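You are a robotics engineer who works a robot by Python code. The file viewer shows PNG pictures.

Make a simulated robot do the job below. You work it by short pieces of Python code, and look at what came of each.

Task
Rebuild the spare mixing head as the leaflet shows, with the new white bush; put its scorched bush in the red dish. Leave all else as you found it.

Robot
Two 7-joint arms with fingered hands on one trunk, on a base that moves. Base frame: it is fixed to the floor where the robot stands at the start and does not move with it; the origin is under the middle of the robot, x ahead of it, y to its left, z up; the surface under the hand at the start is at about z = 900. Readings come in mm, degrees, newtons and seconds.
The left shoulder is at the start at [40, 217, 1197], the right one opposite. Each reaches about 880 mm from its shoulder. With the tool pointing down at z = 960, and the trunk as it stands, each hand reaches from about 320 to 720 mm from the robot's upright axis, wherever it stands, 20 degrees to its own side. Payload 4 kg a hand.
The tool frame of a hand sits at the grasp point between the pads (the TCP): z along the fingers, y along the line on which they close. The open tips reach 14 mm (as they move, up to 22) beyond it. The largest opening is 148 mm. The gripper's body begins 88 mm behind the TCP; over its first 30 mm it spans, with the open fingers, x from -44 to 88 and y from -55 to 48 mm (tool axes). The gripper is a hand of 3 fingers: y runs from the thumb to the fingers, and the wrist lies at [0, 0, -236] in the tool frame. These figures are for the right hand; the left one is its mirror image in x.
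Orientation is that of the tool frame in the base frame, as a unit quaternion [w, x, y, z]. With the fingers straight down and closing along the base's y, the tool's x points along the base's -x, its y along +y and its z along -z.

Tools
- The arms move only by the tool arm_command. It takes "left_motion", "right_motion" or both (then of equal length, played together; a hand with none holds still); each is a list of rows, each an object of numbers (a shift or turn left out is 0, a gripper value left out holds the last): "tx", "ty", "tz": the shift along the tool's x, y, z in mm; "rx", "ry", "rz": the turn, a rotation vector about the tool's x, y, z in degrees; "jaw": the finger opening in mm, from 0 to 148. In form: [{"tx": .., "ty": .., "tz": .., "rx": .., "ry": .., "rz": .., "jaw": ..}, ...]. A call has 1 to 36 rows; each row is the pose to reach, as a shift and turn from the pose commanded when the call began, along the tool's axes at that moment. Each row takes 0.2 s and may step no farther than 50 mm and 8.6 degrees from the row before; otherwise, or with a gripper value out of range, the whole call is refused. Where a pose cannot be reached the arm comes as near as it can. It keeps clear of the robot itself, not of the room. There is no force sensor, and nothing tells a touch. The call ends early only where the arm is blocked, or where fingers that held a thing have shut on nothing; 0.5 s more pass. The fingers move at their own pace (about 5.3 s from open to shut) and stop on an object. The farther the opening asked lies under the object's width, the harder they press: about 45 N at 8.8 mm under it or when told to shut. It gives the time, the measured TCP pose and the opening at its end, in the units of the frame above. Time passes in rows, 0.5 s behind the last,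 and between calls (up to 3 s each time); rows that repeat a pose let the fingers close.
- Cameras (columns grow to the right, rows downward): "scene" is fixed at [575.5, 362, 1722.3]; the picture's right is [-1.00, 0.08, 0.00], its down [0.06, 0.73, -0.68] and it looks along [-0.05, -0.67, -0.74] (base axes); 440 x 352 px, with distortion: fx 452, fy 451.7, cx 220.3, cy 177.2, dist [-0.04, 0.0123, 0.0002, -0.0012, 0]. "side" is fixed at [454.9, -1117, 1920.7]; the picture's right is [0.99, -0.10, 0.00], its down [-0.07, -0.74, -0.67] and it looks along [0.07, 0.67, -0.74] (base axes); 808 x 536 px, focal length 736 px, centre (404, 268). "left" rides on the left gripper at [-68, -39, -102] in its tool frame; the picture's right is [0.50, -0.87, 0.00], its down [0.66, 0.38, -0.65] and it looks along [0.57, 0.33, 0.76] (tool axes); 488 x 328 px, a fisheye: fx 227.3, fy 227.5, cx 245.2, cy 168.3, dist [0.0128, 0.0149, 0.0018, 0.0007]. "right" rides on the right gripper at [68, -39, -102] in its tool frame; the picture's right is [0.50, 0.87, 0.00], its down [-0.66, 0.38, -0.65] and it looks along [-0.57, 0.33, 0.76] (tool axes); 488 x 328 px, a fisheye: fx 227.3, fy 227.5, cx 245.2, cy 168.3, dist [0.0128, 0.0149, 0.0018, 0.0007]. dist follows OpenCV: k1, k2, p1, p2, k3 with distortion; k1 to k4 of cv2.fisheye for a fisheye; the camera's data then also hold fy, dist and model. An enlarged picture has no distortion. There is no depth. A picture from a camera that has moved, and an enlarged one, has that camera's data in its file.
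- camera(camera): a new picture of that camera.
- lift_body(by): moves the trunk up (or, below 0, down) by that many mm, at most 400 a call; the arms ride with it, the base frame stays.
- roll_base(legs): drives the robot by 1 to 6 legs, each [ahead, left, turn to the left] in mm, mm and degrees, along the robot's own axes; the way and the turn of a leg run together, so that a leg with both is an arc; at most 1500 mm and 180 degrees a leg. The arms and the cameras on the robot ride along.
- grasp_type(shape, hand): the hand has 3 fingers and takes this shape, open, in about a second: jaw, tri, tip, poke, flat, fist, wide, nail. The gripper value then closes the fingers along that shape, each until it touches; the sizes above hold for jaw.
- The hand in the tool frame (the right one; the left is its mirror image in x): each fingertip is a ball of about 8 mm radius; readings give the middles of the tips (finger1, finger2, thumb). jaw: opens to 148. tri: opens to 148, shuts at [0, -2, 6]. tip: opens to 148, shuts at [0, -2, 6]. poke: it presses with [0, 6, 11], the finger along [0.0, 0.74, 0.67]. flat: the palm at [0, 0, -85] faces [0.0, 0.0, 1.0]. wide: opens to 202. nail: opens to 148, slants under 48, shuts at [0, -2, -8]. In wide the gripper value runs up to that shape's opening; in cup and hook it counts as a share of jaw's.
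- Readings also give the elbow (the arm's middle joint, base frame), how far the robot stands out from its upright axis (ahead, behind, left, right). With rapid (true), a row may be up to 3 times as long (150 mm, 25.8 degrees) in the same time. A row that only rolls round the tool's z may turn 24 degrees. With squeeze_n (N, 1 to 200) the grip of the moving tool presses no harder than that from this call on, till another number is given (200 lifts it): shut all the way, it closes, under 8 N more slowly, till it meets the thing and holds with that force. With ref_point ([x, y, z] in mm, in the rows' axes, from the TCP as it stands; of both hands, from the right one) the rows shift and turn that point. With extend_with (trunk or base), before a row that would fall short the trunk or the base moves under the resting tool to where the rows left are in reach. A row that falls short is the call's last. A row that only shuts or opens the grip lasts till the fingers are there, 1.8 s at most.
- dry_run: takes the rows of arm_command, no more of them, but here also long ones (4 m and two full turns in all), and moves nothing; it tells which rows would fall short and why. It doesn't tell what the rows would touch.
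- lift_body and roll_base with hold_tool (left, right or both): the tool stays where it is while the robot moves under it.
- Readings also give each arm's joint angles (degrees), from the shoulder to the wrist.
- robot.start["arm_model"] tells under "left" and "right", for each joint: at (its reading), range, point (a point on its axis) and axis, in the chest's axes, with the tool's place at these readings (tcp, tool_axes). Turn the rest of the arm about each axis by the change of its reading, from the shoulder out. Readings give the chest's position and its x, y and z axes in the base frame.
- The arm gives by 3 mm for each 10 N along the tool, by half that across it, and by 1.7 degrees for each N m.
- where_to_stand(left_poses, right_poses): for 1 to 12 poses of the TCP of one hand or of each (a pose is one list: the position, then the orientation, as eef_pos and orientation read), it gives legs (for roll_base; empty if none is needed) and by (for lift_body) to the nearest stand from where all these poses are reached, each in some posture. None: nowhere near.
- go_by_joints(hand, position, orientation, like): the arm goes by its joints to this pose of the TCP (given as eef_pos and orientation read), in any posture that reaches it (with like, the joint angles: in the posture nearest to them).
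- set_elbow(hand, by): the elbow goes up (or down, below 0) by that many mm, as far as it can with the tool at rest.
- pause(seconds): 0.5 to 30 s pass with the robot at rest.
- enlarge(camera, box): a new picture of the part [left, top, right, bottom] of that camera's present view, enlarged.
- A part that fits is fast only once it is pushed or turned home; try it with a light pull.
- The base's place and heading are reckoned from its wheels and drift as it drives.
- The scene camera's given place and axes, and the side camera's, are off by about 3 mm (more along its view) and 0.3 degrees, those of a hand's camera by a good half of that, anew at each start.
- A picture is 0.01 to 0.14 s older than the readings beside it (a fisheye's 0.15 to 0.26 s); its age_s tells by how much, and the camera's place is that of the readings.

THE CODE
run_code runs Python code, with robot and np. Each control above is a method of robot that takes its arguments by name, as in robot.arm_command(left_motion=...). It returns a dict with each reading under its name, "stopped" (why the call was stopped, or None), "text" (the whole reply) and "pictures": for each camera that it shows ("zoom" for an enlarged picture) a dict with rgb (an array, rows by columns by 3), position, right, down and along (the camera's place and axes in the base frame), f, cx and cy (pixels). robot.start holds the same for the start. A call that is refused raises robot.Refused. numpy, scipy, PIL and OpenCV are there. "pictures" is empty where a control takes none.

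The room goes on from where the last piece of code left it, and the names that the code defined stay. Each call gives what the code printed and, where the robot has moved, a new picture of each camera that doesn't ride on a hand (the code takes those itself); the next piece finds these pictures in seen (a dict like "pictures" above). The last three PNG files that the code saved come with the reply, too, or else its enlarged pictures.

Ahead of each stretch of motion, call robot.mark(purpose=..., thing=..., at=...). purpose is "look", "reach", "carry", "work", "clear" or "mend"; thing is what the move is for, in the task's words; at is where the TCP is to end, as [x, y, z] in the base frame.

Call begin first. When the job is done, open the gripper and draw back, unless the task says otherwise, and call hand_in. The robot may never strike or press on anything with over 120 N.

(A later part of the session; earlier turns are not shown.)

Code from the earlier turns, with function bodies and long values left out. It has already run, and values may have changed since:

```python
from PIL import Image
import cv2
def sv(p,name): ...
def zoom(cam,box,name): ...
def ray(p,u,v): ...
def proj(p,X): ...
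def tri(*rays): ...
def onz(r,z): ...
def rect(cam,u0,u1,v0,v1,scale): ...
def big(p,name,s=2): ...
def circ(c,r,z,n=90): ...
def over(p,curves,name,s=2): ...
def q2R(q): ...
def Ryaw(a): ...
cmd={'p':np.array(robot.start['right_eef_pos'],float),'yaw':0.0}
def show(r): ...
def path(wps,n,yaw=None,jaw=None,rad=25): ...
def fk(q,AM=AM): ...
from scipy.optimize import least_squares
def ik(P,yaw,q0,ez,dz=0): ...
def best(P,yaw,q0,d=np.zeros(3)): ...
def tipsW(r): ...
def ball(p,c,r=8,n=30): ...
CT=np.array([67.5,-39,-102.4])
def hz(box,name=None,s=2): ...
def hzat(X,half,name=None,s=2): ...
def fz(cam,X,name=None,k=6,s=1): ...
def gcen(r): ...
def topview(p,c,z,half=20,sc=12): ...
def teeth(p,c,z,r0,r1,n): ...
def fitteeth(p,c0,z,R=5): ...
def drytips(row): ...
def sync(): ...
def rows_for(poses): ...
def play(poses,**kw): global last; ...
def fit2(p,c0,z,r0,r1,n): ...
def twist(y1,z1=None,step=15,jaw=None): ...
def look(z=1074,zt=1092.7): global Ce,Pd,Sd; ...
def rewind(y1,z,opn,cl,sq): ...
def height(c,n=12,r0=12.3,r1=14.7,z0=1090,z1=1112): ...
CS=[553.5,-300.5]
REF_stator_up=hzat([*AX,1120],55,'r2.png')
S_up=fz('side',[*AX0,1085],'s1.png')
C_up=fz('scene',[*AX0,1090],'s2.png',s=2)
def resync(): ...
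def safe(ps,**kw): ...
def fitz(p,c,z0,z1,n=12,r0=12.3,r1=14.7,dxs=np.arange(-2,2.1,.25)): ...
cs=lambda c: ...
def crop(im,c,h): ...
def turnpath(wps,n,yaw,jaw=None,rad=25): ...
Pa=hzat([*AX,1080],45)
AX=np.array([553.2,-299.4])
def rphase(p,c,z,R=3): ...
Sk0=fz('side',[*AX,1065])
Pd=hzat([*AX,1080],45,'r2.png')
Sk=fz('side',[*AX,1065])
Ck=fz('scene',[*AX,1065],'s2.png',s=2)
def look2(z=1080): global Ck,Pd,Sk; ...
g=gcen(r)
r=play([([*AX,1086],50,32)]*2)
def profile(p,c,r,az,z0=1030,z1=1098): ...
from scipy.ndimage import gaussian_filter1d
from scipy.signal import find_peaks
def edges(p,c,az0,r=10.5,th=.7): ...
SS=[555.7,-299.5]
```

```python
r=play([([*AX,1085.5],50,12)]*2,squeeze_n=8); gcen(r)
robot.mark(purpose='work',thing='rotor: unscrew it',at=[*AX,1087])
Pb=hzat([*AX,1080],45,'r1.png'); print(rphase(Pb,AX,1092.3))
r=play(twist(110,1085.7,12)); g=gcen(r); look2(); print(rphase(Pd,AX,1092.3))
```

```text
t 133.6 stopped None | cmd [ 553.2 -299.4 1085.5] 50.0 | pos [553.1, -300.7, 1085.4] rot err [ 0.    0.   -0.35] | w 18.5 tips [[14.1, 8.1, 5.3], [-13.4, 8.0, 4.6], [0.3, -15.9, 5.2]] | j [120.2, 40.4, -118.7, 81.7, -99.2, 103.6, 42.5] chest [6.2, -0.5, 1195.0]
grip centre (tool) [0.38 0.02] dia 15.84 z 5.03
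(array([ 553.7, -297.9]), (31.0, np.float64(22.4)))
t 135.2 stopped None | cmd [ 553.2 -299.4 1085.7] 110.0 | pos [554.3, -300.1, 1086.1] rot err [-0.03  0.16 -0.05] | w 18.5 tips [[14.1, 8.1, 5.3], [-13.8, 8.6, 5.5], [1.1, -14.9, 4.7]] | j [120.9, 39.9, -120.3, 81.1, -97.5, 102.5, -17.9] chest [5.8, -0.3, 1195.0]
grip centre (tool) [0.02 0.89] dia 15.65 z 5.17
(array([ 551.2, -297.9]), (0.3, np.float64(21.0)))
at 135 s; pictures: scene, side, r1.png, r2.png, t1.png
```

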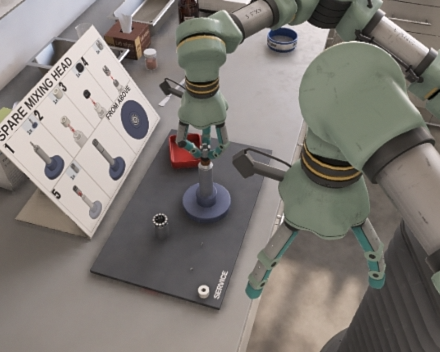

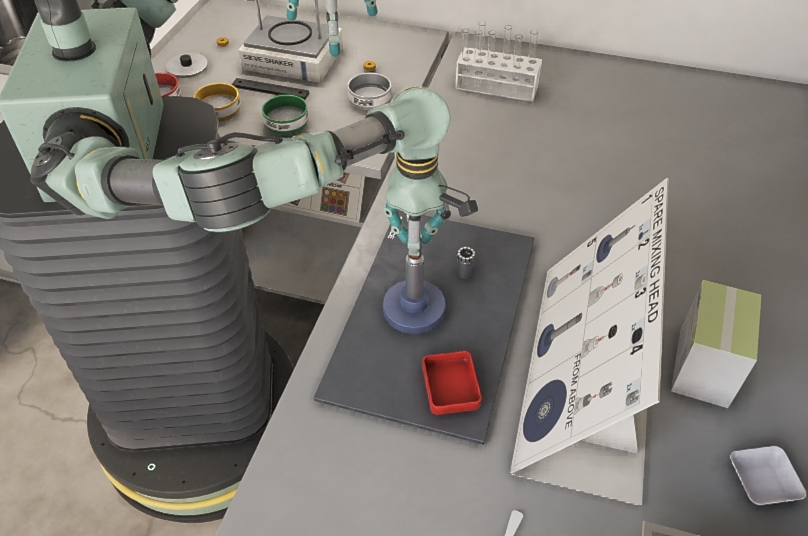

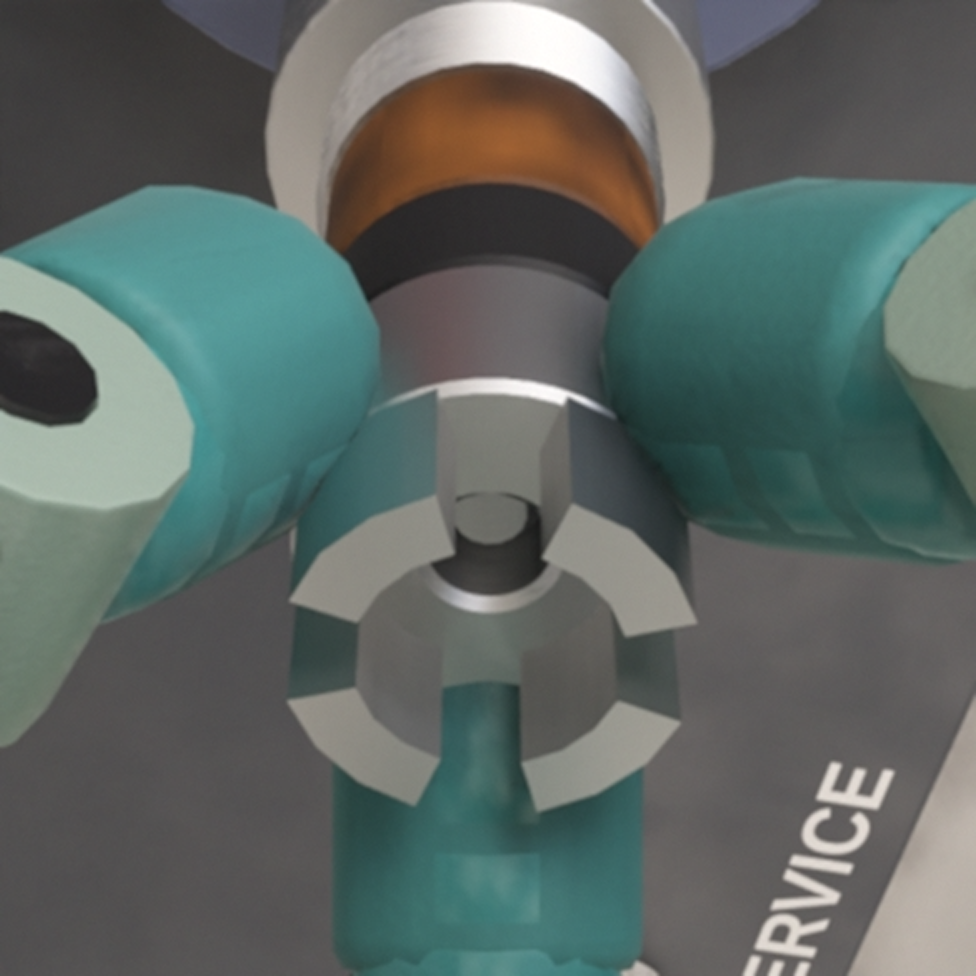

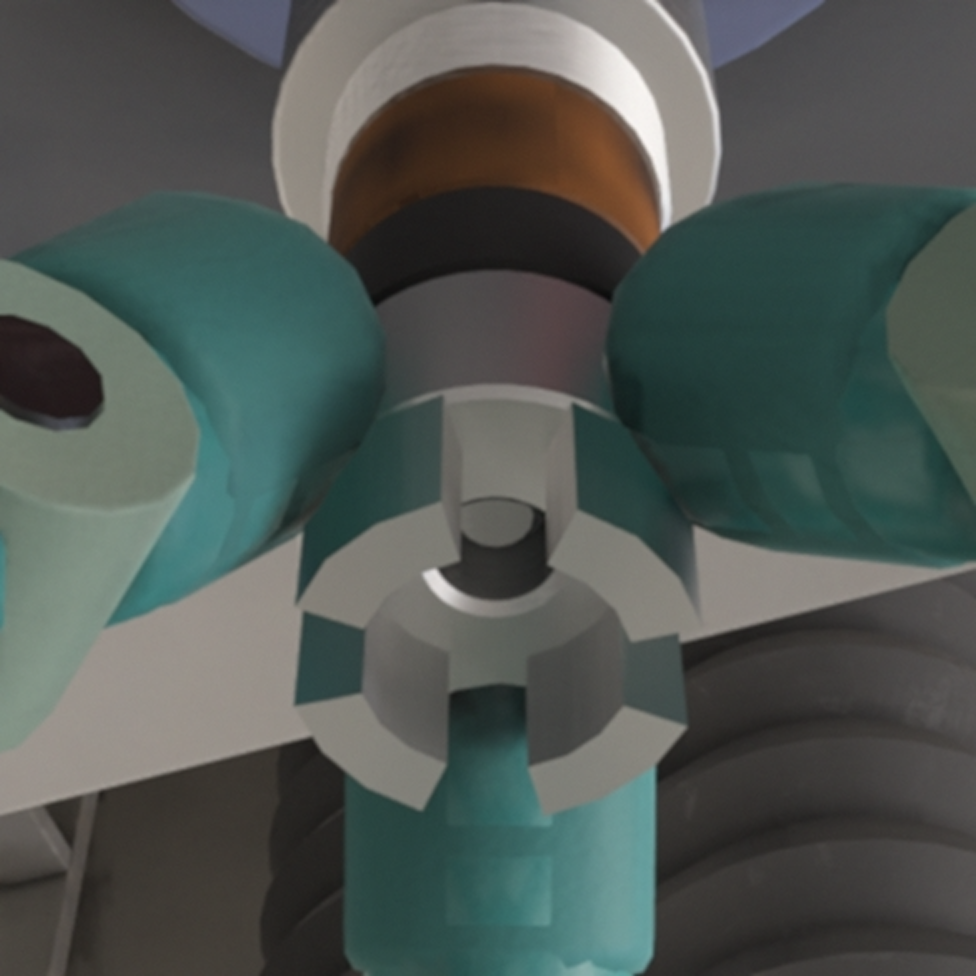

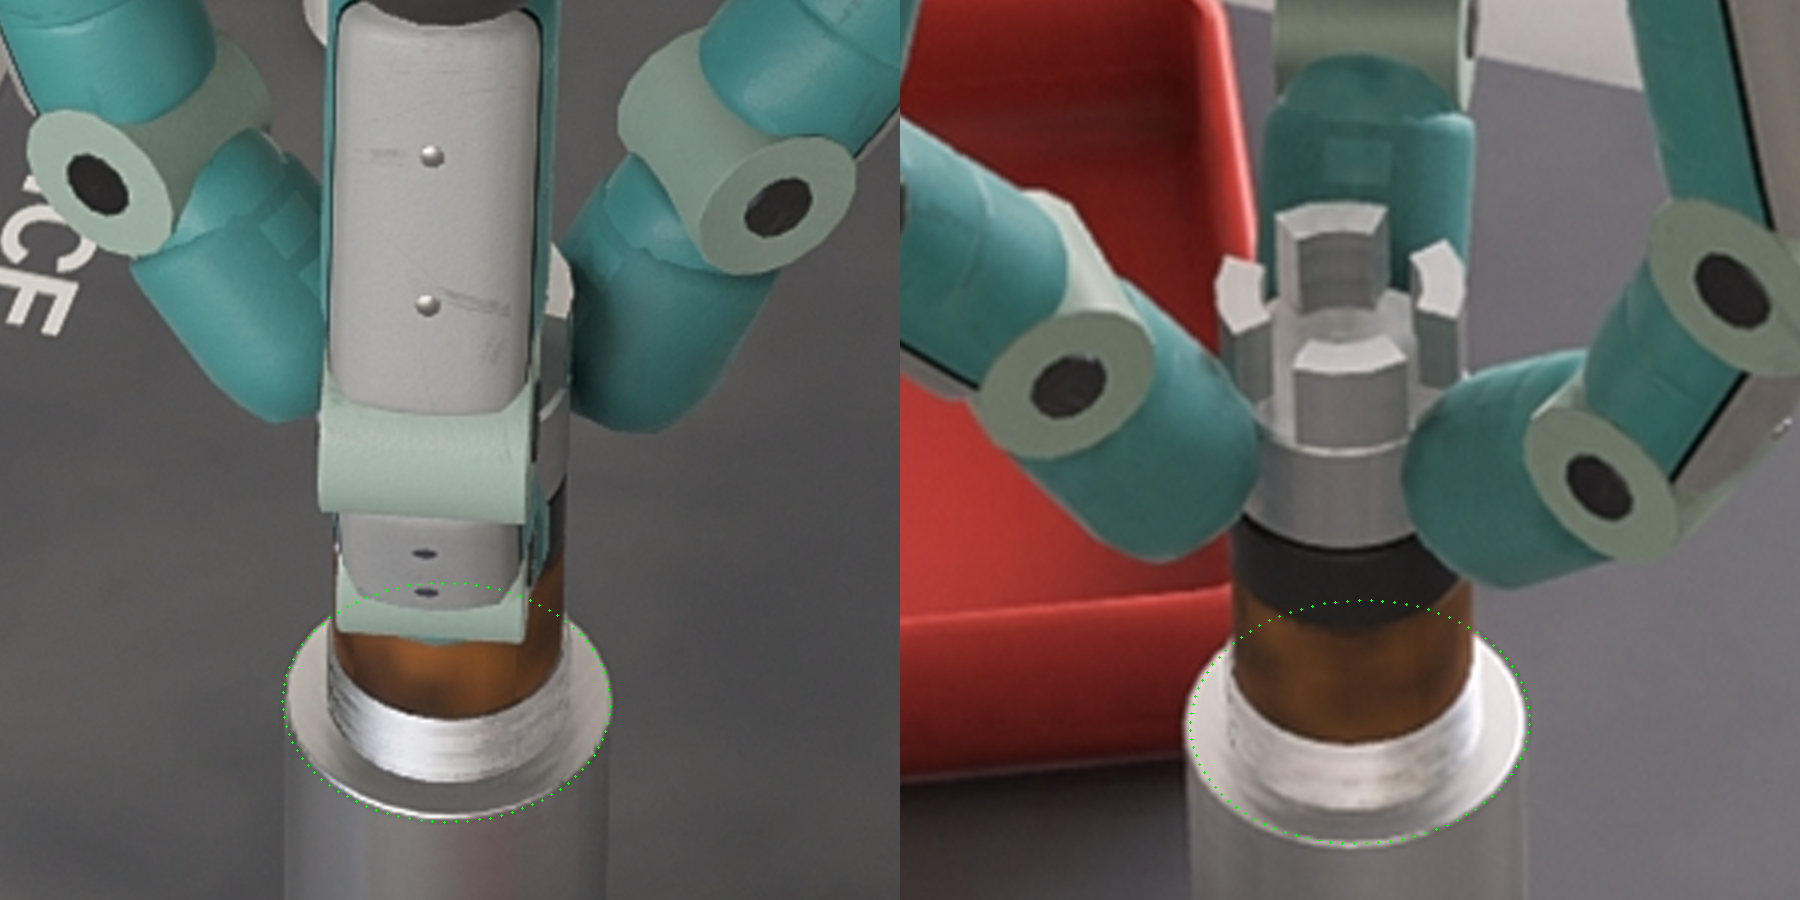

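```python
def rbottom():
    p=fz('scene',[553,-300,1065]); zs,g=profile(p,CS,10.5,97+np.arange(-10,11,2),1064,1084); g=g.mean(1)
    d=gaussian_filter1d(g,2.5,order=1); i,_=find_peaks(d,height=2.5)
    e=edges(p,CS,97); sh=[a for a,b in e if 1045<a<1048.5 and b<-50]
    return [(round(float(zs[k]),1),int(d[k]*10)) for k in i],sh
print(rbottom())
r=play(twist(250,1087,18)); gcen(r); hb=rbottom(); print(hb)
zz=1086.1
r=rewind(-72,zz,30,12,8); gcen(r)
r=play(twist(250,zz+3.2,20)); gcen(r); hb=rbottom(); print(hb)
look2()
```

```text
([(1070.8, 98), (1081.7, 75)], [1046.4])
t 137.6 stopped None | cmd [ 553.2 -299.4 1087. ] 250.0 | pos [552.4, -297.0, 1086.3] rot err [0.31 0.36 0.05] | w 18.6 tips [[12.8, 8.5, 4.7], [-14.6, 8.6, 4.6], [0.8, -16.4, 5.2]] | j [122.3, 39.4, -122.9, 81.2, -94.9, 100.7, -157.9] chest [6.0, 0.0, 1195.0]
grip centre (tool) [-0.93 -0.22] dia 16.54 z 4.83
([(1071.2, 105), (1082.3, 85)], [1046.4])
t 143.2 stopped None | cmd [ 553.2 -299.4 1086.1] -72.0 | pos [553.9, -299.6, 1085.3] rot err [-0.09  0.07  0.07] | w 19.4 tips [[13.6, 7.6, 5.5], [-12.7, 7.8, 4.9], [0.0, -16.6, 3.9]] | j [116.8, 41.6, -112.5, 81.5, -104.7, 108.0, 163.2] chest [6.0, -0.5, 1194.9]
grip centre (tool) [ 0.38 -0.89] dia 15.42 z 4.77
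t 147.3 stopped None | cmd [ 553.2 -299.4 1089.3] 250.0 | pos [553.6, -300.5, 1087.3] rot err [ 0.19  0.13 -0.2 ] | w 19.5 tips [[13.6, 7.0, 4.5], [-13.2, 7.1, 4.7], [0.0, -16.6, 6.0]] | j [122.7, 39.1, -123.5, 81.1, -94.6, 100.4, -157.7] chest [5.8, -1.2, 1196.7]
grip centre (tool) [ 0.17 -0.98] dia 15.24 z 5.07
([(1072.1, 108), (1083.1, 82)], [1046.5])
at 147 s; pictures: scene, side, r2.png, t1.png
```

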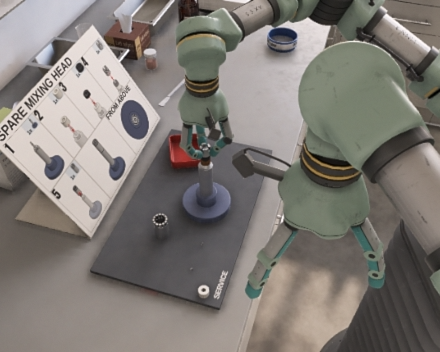

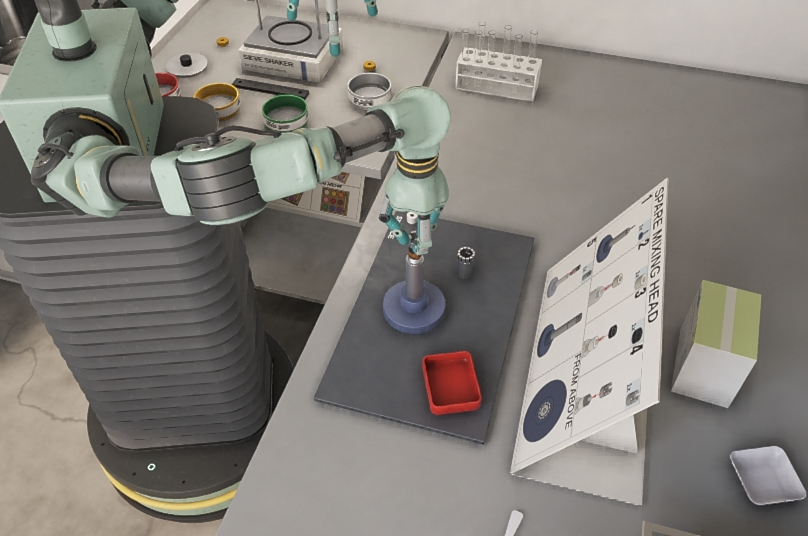

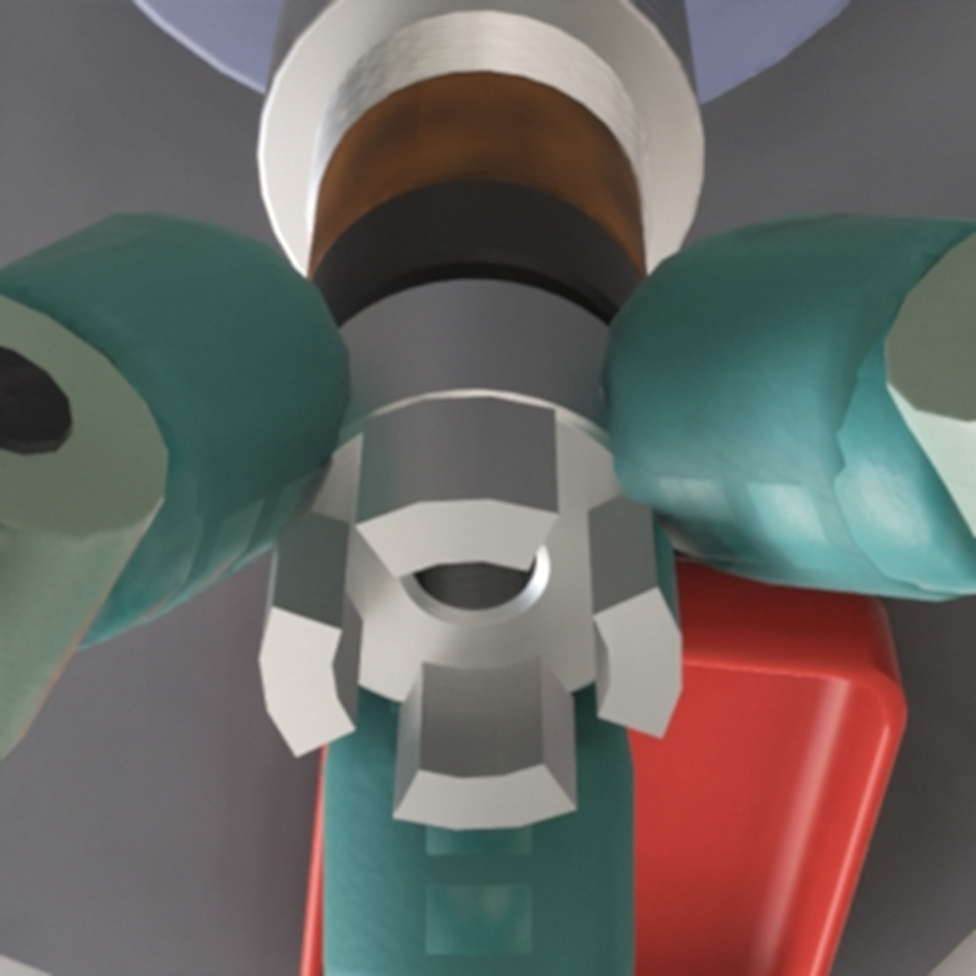

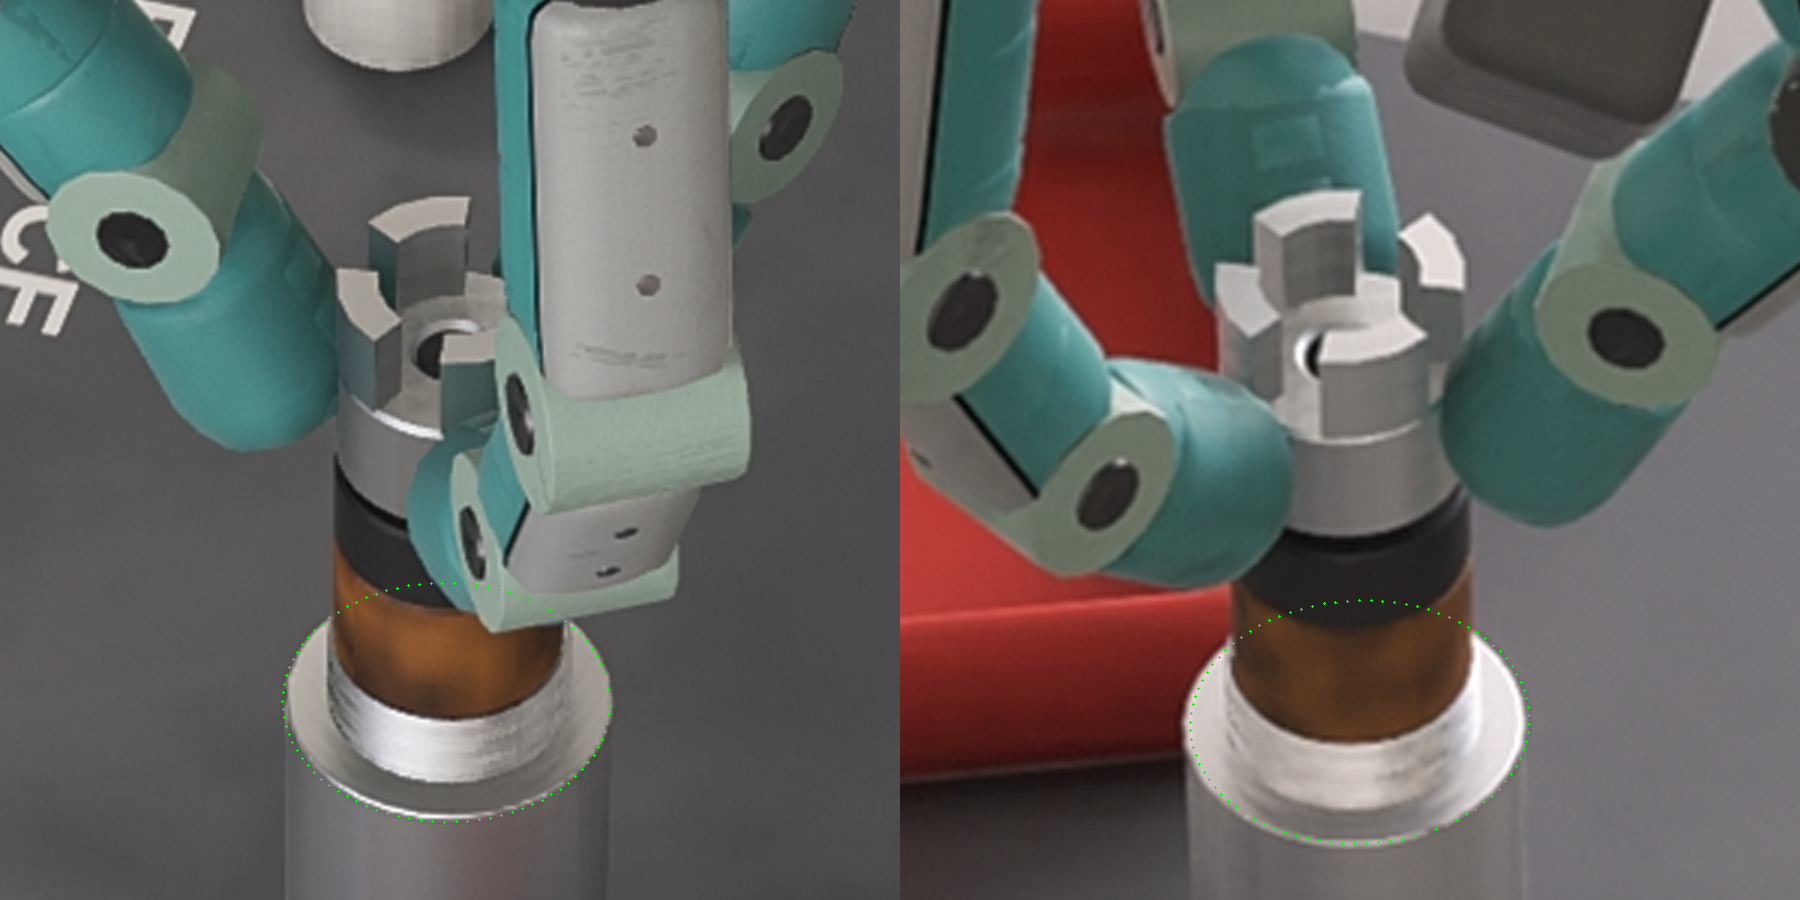

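```python
def rtop():
    p=fz('scene',[553,-300,1065]); b=max((teeth(p,[CS[0]+dx,CS[1]],z,7.3,10,4)[1],z,dx) for z in np.arange(1090,1104,.2) for dx in (-.5,0,.5,1))
    return round(float(b[1]),1),b[2]
h=max(hb[0],key=lambda e:e[1])[0]; print(h,rtop())
for k in range(3,8):
    zz+=0.9
    r=rewind(-72,zz,30,12,8)
    r=play(twist(250,zz+3.8,20)); g=gcen(r); hb=rbottom(); print('stroke',k,hb,rtop())
    h2=max(hb[0],key=lambda e:e[1])[0]; d=h2-h; h=h2
    if not 0.5<d<1.3 or np.linalg.norm(g)>2.5: break
look2(1083)
```

```text
1072.1 (1093.0, 0.5)
t 152.0 stopped None | cmd [ 553.2 -299.4 1087. ] -72.0 | pos [552.9, -299.1, 1085.9] rot err [-0.09  0.07  0.07] | w 19.7 tips [[13.6, 8.7, 5.1], [-13.7, 7.9, 5.2], [-0.5, -15.8, 4.5]] | j [116.6, 41.6, -111.9, 81.5, -105.3, 108.9, 162.9] chest [5.6, -0.7, 1196.8]
t 156.2 stopped None | cmd [ 553.2 -299.4 1090.8] 250.0 | pos [552.4, -300.2, 1089.9] rot err [0.25 0.04 0.05] | w 18.9 tips [[13.8, 7.5, 4.4], [-13.7, 7.9, 5.2], [0.0, -15.3, 5.8]] | j [122.8, 39.5, -122.9, 81.6, -95.0, 100.8, -157.7] chest [6.2, -1.4, 1194.4]
grip centre (tool) [-0.06  0.31] dia 15.22 z 5.13
stroke 3 ([(1073.0, 99)], [1046.5]) (1093.8, 0.5)
t 161.4 stopped None | cmd [ 553.2 -299.4 1087.9] -72.0 | pos [551.7, -299.9, 1087.6] rot err [0.16 0.03 0.23] | w 17.0 tips [[14.1, 7.3, 5.5], [-13.7, 7.9, 5.2], [0.0, -15.3, 5.8]] | j [117.0, 41.6, -112.4, 81.3, -104.6, 108.4, 162.7] chest [5.7, -2.0, 1195.2]
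t 165.5 stopped None | cmd [ 553.2 -299.4 1091.7] 250.0 | pos [552.3, -298.5, 1089.3] rot err [ 0.    0.   -0.04] | w 16.9 tips [[13.7, 7.7, 5.8], [-13.7, 7.9, 5.2], [0.0, -15.3, 5.8]] | j [122.7, 39.4, -122.8, 81.6, -95.2, 100.9, -157.6] chest [7.1, -1.1, 1196.9]
grip centre (tool) [-0.05  0.31] dia 15.23 z 5.6
stroke 4 ([(1074.0, 90)], [1046.5]) (1094.6, 0.5)
t 170.4 stopped None | cmd [ 553.2 -299.4 1088.8] -72.0 | pos [552.3, -299.7, 1089.0] rot err [0.07 0.09 0.14] | w 18.4 tips [[13.9, 8.0, 5.7], [-15.7, 7.5, 4.9], [0.0, -15.3, 5.8]] | j [117.2, 41.5, -112.7, 81.5, -104.4, 108.3, 163.1] chest [5.3, -0.7, 1196.9]
t 174.6 stopped None | cmd [ 553.2 -299.4 1092.6] 250.0 | pos [552.5, -300.3, 1093.5] rot err [0.12 0.23 0.05] | w 18.4 tips [[12.8, 8.1, 5.7], [-15.7, 7.5, 4.9], [0.1, -16.2, 4.7]] | j [123.2, 39.2, -123.4, 81.0, -94.5, 101.0, -158.2] chest [5.4, -0.7, 1197.1]
grip centre (tool) [-1.29 -0.01] dia 16.5 z 5.1
stroke 5 ([(1075.5, 28), (1077.5, 32)], [1046.5]) (1100.2, 0.5)
at 175 s; pictures: scene, side, r2.png, t1.png
```

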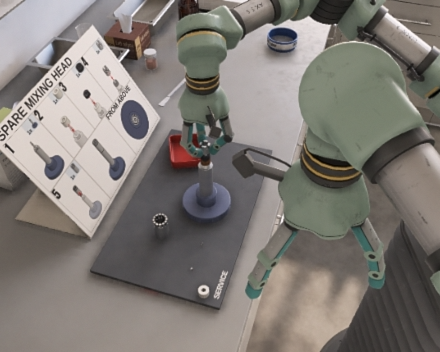

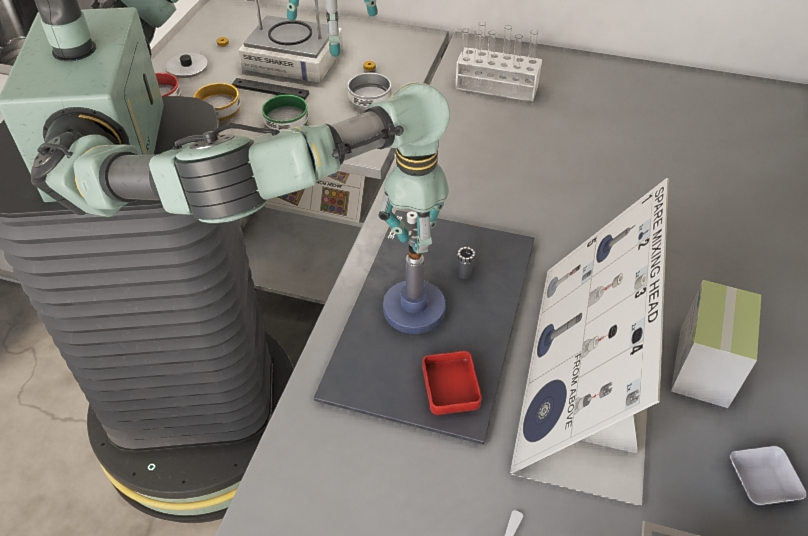

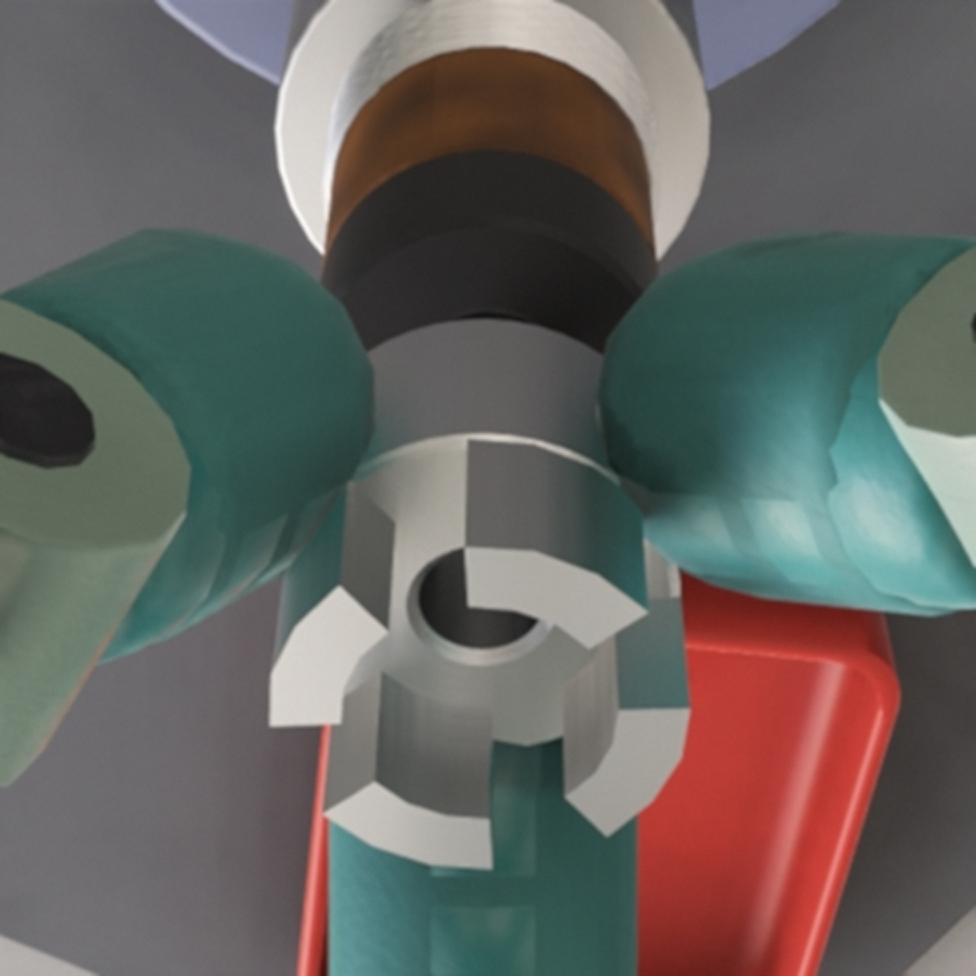

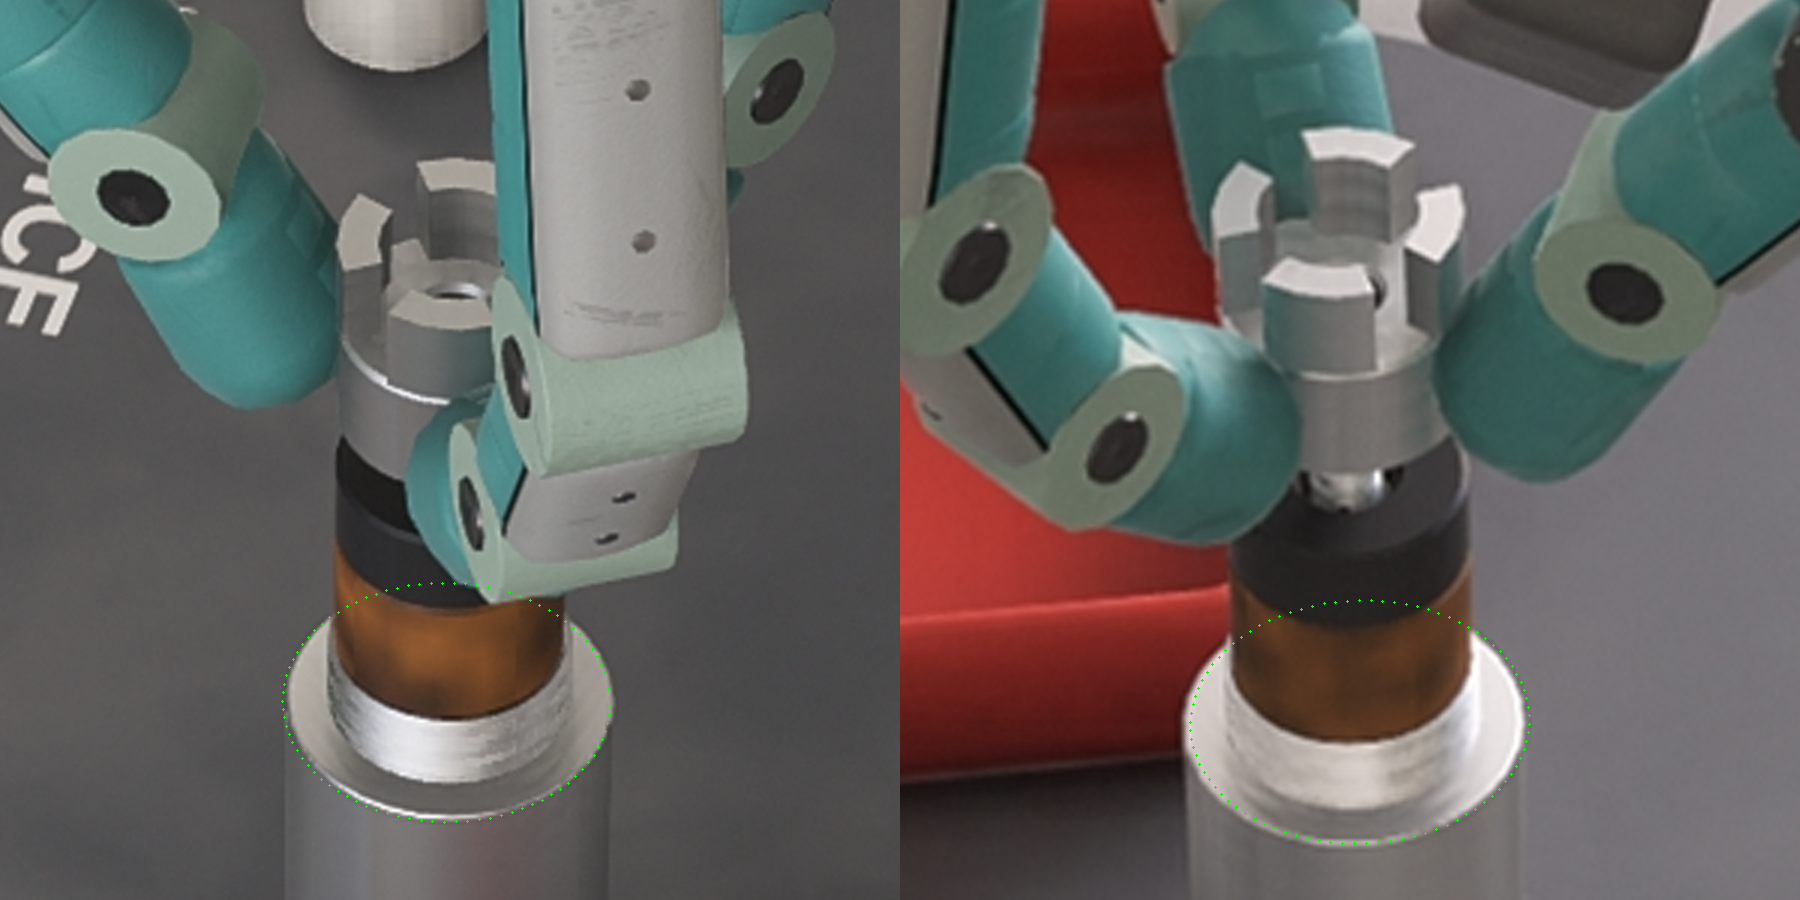

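```python
PC=np.array([569.6,-188.3])
REF_rotor_in=Pd
robot.mark(purpose='carry',thing='rotor: lift it off and park it on a peg',at=[*PC,922])
ps=[([*AX,z],250,None) for z in (1094,1097,1102,1108)]
save=cmd['p'].copy(); cmd['p']=np.array([*AX,1108.])
ps+=turnpath([[*AX,1122],[*PC,1115],[*PC,952]],17,168,rad=45); cmd['p']=save
r=safe(ps); gcen(r)
def trio(X,curves,z=None,offs=((2.8,.3),(.5,-.7)),half=45,dz=8):
    global Pd,Sk,Ck
    X=np.array(X,float); Pd=hzat(X+[0,0,dz],half); over(Pd,curves,'r2.png')
    Sk=fz('side',X); Ck=fz('scene',X)
    o0,o1=np.r_[offs[0],0],np.r_[offs[1],0]
    a=over(Sk,[c+o0 for c in curves],None,4); b=over(Ck,[c+o1 for c in curves],None,5)
    Image.fromarray(np.hstack([crop(a,proj(Sk,X+o0)*4,450),crop(b,proj(Ck,X+o1)*5,450)])).save('t1.png')
trio([*PC,930],[circ(PC,10.5,938),circ(PC,10.3,959.5),circ(PC,1.2,914.3,12)])
```

```text
t 179.3 stopped None | cmd [ 569.6 -188.3  952. ] 168.0 | pos [569.2, -189.2, 952.4] rot err [0.13 0.1  0.29] | w 18.4 tips [[14.5, 7.7, 6.2], [-14.4, 8.7, 4.4], [0.1, -16.2, 4.7]] | j [105.1, 28.7, -118.1, 83.0, -98.1, 84.8, -54.5] chest [5.6, -0.3, 1197.3]
grip centre (tool) [-0.22  0.28] dia 16.97 z 5.1
at 179 s; pictures: scene, side, r2.png, t1.png
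```

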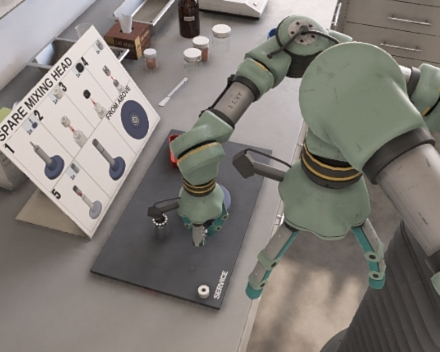

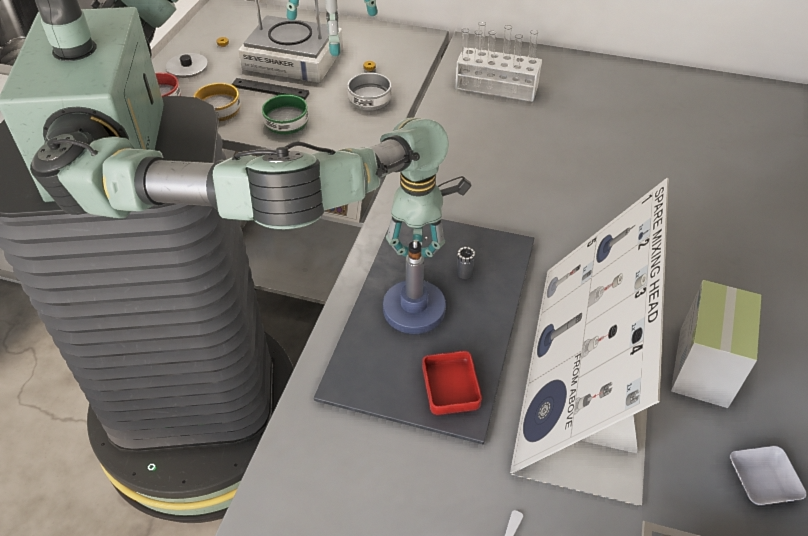

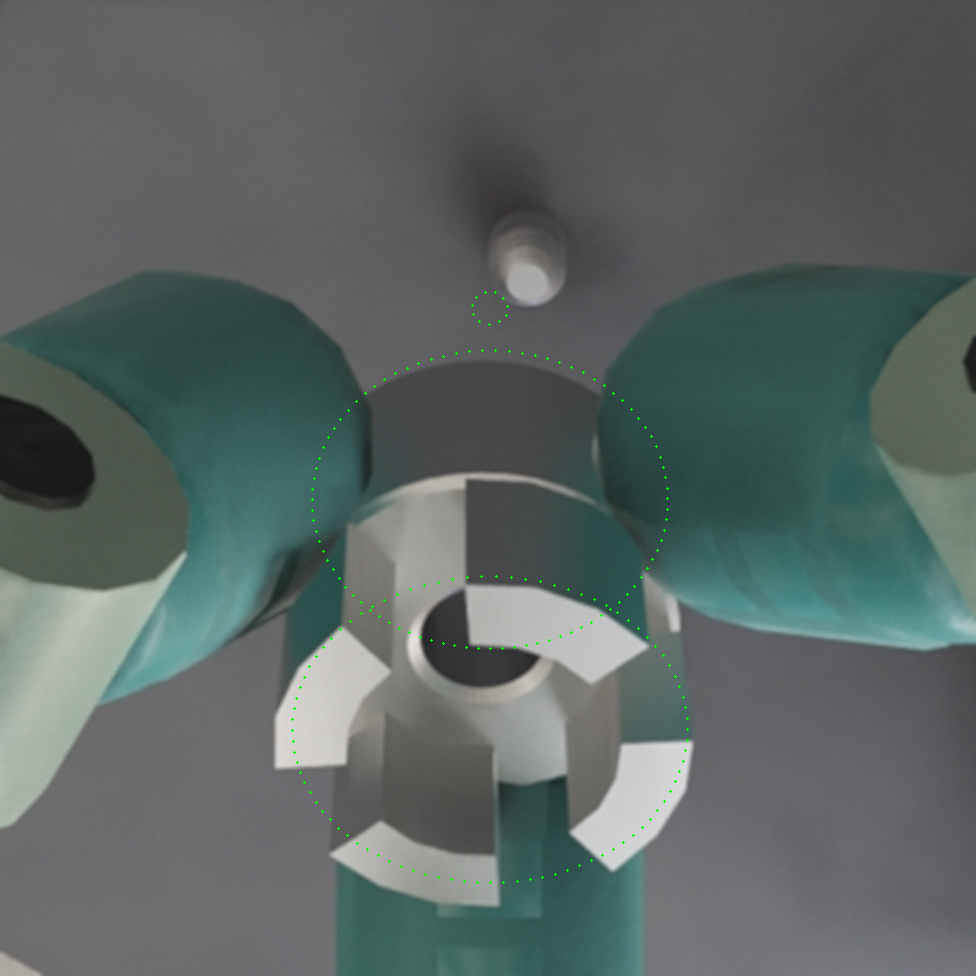

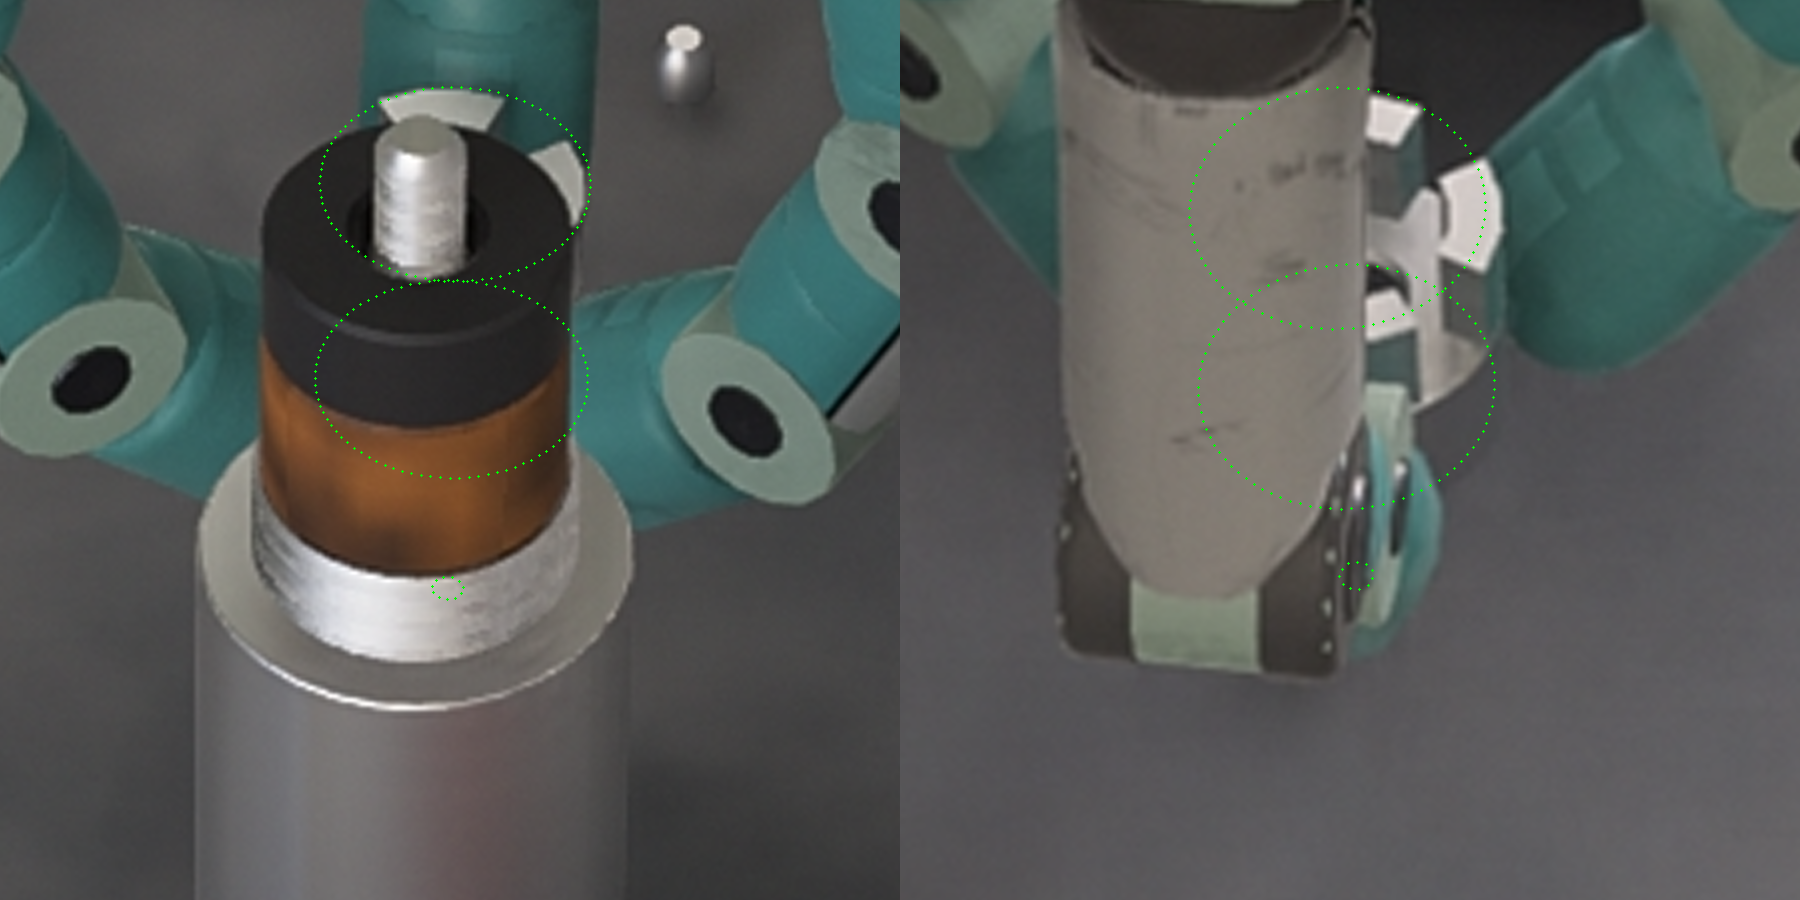

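```python
from scipy.ndimage import gaussian_filter, map_coordinates
def gradimg(p,s=1.0):
    im=p['rgb'].astype(np.float32)
    gx=np.stack([gaussian_filter(im[...,k],s,order=(0,1)) for k in range(3)],-1); gy=np.stack([gaussian_filter(im[...,k],s,order=(1,0)) for k in range(3)],-1)
    return gx,gy
def arc(c,r,z,a0,a1,n=60):
    a=np.radians(np.linspace(a0,a1,n)); return np.stack([c[0]+r*np.cos(a),c[1]+r*np.sin(a),z+0*a],-1)
def edgepts(p,C,w=6,th=1.5,teal=True):
    """snap projected curve to nearest strong edge; returns px points"""
    uv=proj(p,C); t=np.gradient(uv,axis=0); t/=np.linalg.norm(t,axis=1)[:,None]; nrm=np.c_[-t[:,1],t[:,0]]
    gx,gy=gradimg(p); out=[]; ss=np.arange(-w,w+.01,.2); Hh,Ww=p['rgb'].shape[:2]; im=p['rgb'].astype(float)
    for q,nv in zip(uv,nrm):
        pts=q+ss[:,None]*nv
        if pts.min()<2 or pts[:,0].max()>Ww-2 or pts[:,1].max()>Hh-2: continue
        co=[pts[:,1]-.5,pts[:,0]-.5]
        if teal and (map_coordinates(im[...,1]-im[...,0],co,order=1)>22).any(): continue
        g=np.sqrt(sum((map_coordinates(gx[...,k],co,order=1)*nv[0]+map_coordinates(gy[...,k],co,order=1)*nv[1])**2 for k in range(3))/3)
        k=g.argmax()
        if g[k]>th and 0<k<len(ss)-1: out.append(pts[k])
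    return np.array(out)
def back(p,pts,z): return np.array([onz(ray(p,*q),z)[:2] for q in pts])
def fitc(xy,c0,r=None,r0=10):
    if r is None:
        s=least_squares(lambda x:np.linalg.norm(xy-x[:2],axis=1)-x[2],[c0[0],c0[1],r0],loss='cauchy',f_scale=.12)
    else: s=least_squares(lambda x:np.linalg.norm(xy-x,axis=1)-r,[c0[0],c0[1]],loss='cauchy',f_scale=.12)
    return s.x,round(float(np.median(abs(s.fun))),2),len(xy)
def circle(p,c0,r,z,a0=0,a1=360,free=False,ws=(14,7,4),th=1.5):
    c=np.array(c0[:2],float); rr=r
    for w in ws:
        pts=edgepts(p,arc(c,rr,z,a0,a1,90),w,th); x,e,n=fitc(back(p,pts,z),c,None if free else r,rr); c=x[:2]
        if free: rr=x[2]
    return x,e,n
def recam(p):
    p=dict(p); p['position']=p['tcp']+Ryaw(p['yaw'])@CT; return p
for nm,p in (('Pa-70',Pa),('Pb50',Pb),('rot_in',REF_rotor_in),('st_up',REF_stator_up)):
    az=210+p['yaw']; x,e,n=circle(p,AX,15.3,1038.5,az-125,az+125,free=True)
    D=np.linalg.norm(p['position']-[*AX,1038.5]); print(nm,x,e,n,'D',round(D),'d if r=15',round(D*(1-15/x[2]),1))
print('side',circle(Sk,SS,15,1039,263-120,263+120,free=True,ws=(3,2)))
print('side tip',circle(Sk,SS,2.1,1080.5,free=True,ws=(3,2)))
```

```text
Pa-70 [ 553.3  -298.12   15.52] 0.02 54 D 168 d if r=15 5.6
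Pb50 [ 553.26 -299.1    15.48] 0.03 39 D 169 d if r=15 5.2
rot_in [ 553.26 -298.9    15.49] 0.03 54 D 175 d if r=15 5.5
st_up [ 553.73 -298.72   15.35] 0.05 64 D 224 d if r=15 5.0
side (array([ 556.07, -299.5 ,   14.89]), 0.09, 69)
side tip (array([ 555.93, -300.32,    1.93]), 0.07, 73)
at 179 s; pictures: none, as the robot has not moved
```

```python
CT=np.array([65.4,-37.8,-97.7])
p=recam(REF_rotor_in); az=210+p['yaw']
print('ref shoulder',circle(p,AX,15,1038.5,az-125,az+125,free=True))
for zb in (1078,1079,1080):
    print(zb,'ref rotor bottom',circle(p,AX,10.5,zb,az-35,az+35),'bore',circle(p,AX,3.4,zb+11,az+120,az+300,free=True,ws=(6,4,3)))
p=recam(Pd); az=210+p['yaw']
for zb in (937.5,938.5,939.5):
    print(zb,'rotor bottom',circle(p,PC,10.5,zb,az-35,az+35),'bore',circle(p,PC,3.4,zb+11,az+120,az+300,free=True,ws=(6,4,3)),rphase(p,PC,zb+21.2,R=2))
print('peg',onz(ray(p,528/2,284/2),914.3),onz(ray(p,528/2,284/2),915.3),'base',onz(ray(p,527/2,248/2),908.5))
```

```text
ref shoulder (array([ 553.26, -299.  ,   15.03]), 0.03, 54)
1078 ref rotor bottom (array([ 552.92, -300.31]), 0.02, 90) bore (array([ 551.42, -299.36,    5.22]), 0.04, 45)
1079 ref rotor bottom (array([ 552.82, -299.73]), 0.02, 90) bore (array([ 552.79, -299.78,    3.34]), 0.02, 65)
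1080 ref rotor bottom (array([ 552.72, -299.16]), 0.02, 90) bore (array([ 552.66, -299.03,    3.31]), 0.02, 65)
937.5 rotor bottom (array([ 568.9 , -188.08]), 0.02, 90) bore (array([ 568.88, -188.1 ,    3.39]), 0.02, 67) (array([ 569.1, -188.3]), (84.5, np.float64(30.9)))
938.5 rotor bottom (array([ 569.46, -187.9 ]), 0.02, 90) bore (array([ 569.6 , -187.87,    3.36]), 0.02, 67) (array([ 570.1, -187.8]), (84.5, np.float64(30.6)))
939.5 rotor bottom (array([ 570.  , -187.72]), 0.02, 90) bore (array([ 570.31, -187.64,    3.32]), 0.02, 67) (array([ 570.6, -187.8]), (84.6, np.float64(29.5)))
peg [ 572.19 -190.01  914.3 ] [ 572.7  -189.83  915.3 ] base [ 571.7  -190.18  908.5 ]
at 179 s; pictures: none, as the robot has not moved
```

```python
PC=np.array([571.8,-190.5])
r=play(path([[*PC,938],[*PC,924]],7,rad=8)); gcen(r)
trio([*PC,920],[circ(PC,10.5,910.8),circ(PC,10.3,932)])
p=Pd; az=210+p['yaw']; zb=910.8
print(circle(p,PC,10.5,zb,az-35,az+35),'bore',circle(p,PC,3.4,zb+11,az+120,az+300,free=True,ws=(6,4,3)))
```

```text
t 181.0 stopped None | cmd [ 571.8 -190.5  924. ] 168.0 | pos [572.3, -191.1, 924.9] rot err [ 0.11 -0.01  0.29] | w 18.4 tips [[12.4, 6.9, 5.8], [-14.4, 8.7, 4.4], [0.1, -16.2, 4.7]] | j [102.0, 28.3, -118.3, 81.7, -99.1, 82.3, -53.7] chest [5.2, -0.2, 1197.3]
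grip centre (tool) [-1.56 -0.49] dia 15.59 z 4.97
(array([ 571.67, -190.07]), 0.02, 90) bore (array([ 571.78, -190.05,    3.33]), 0.02, 67)
at 181 s; pictures: scene, side, r2.png, t1.png
```

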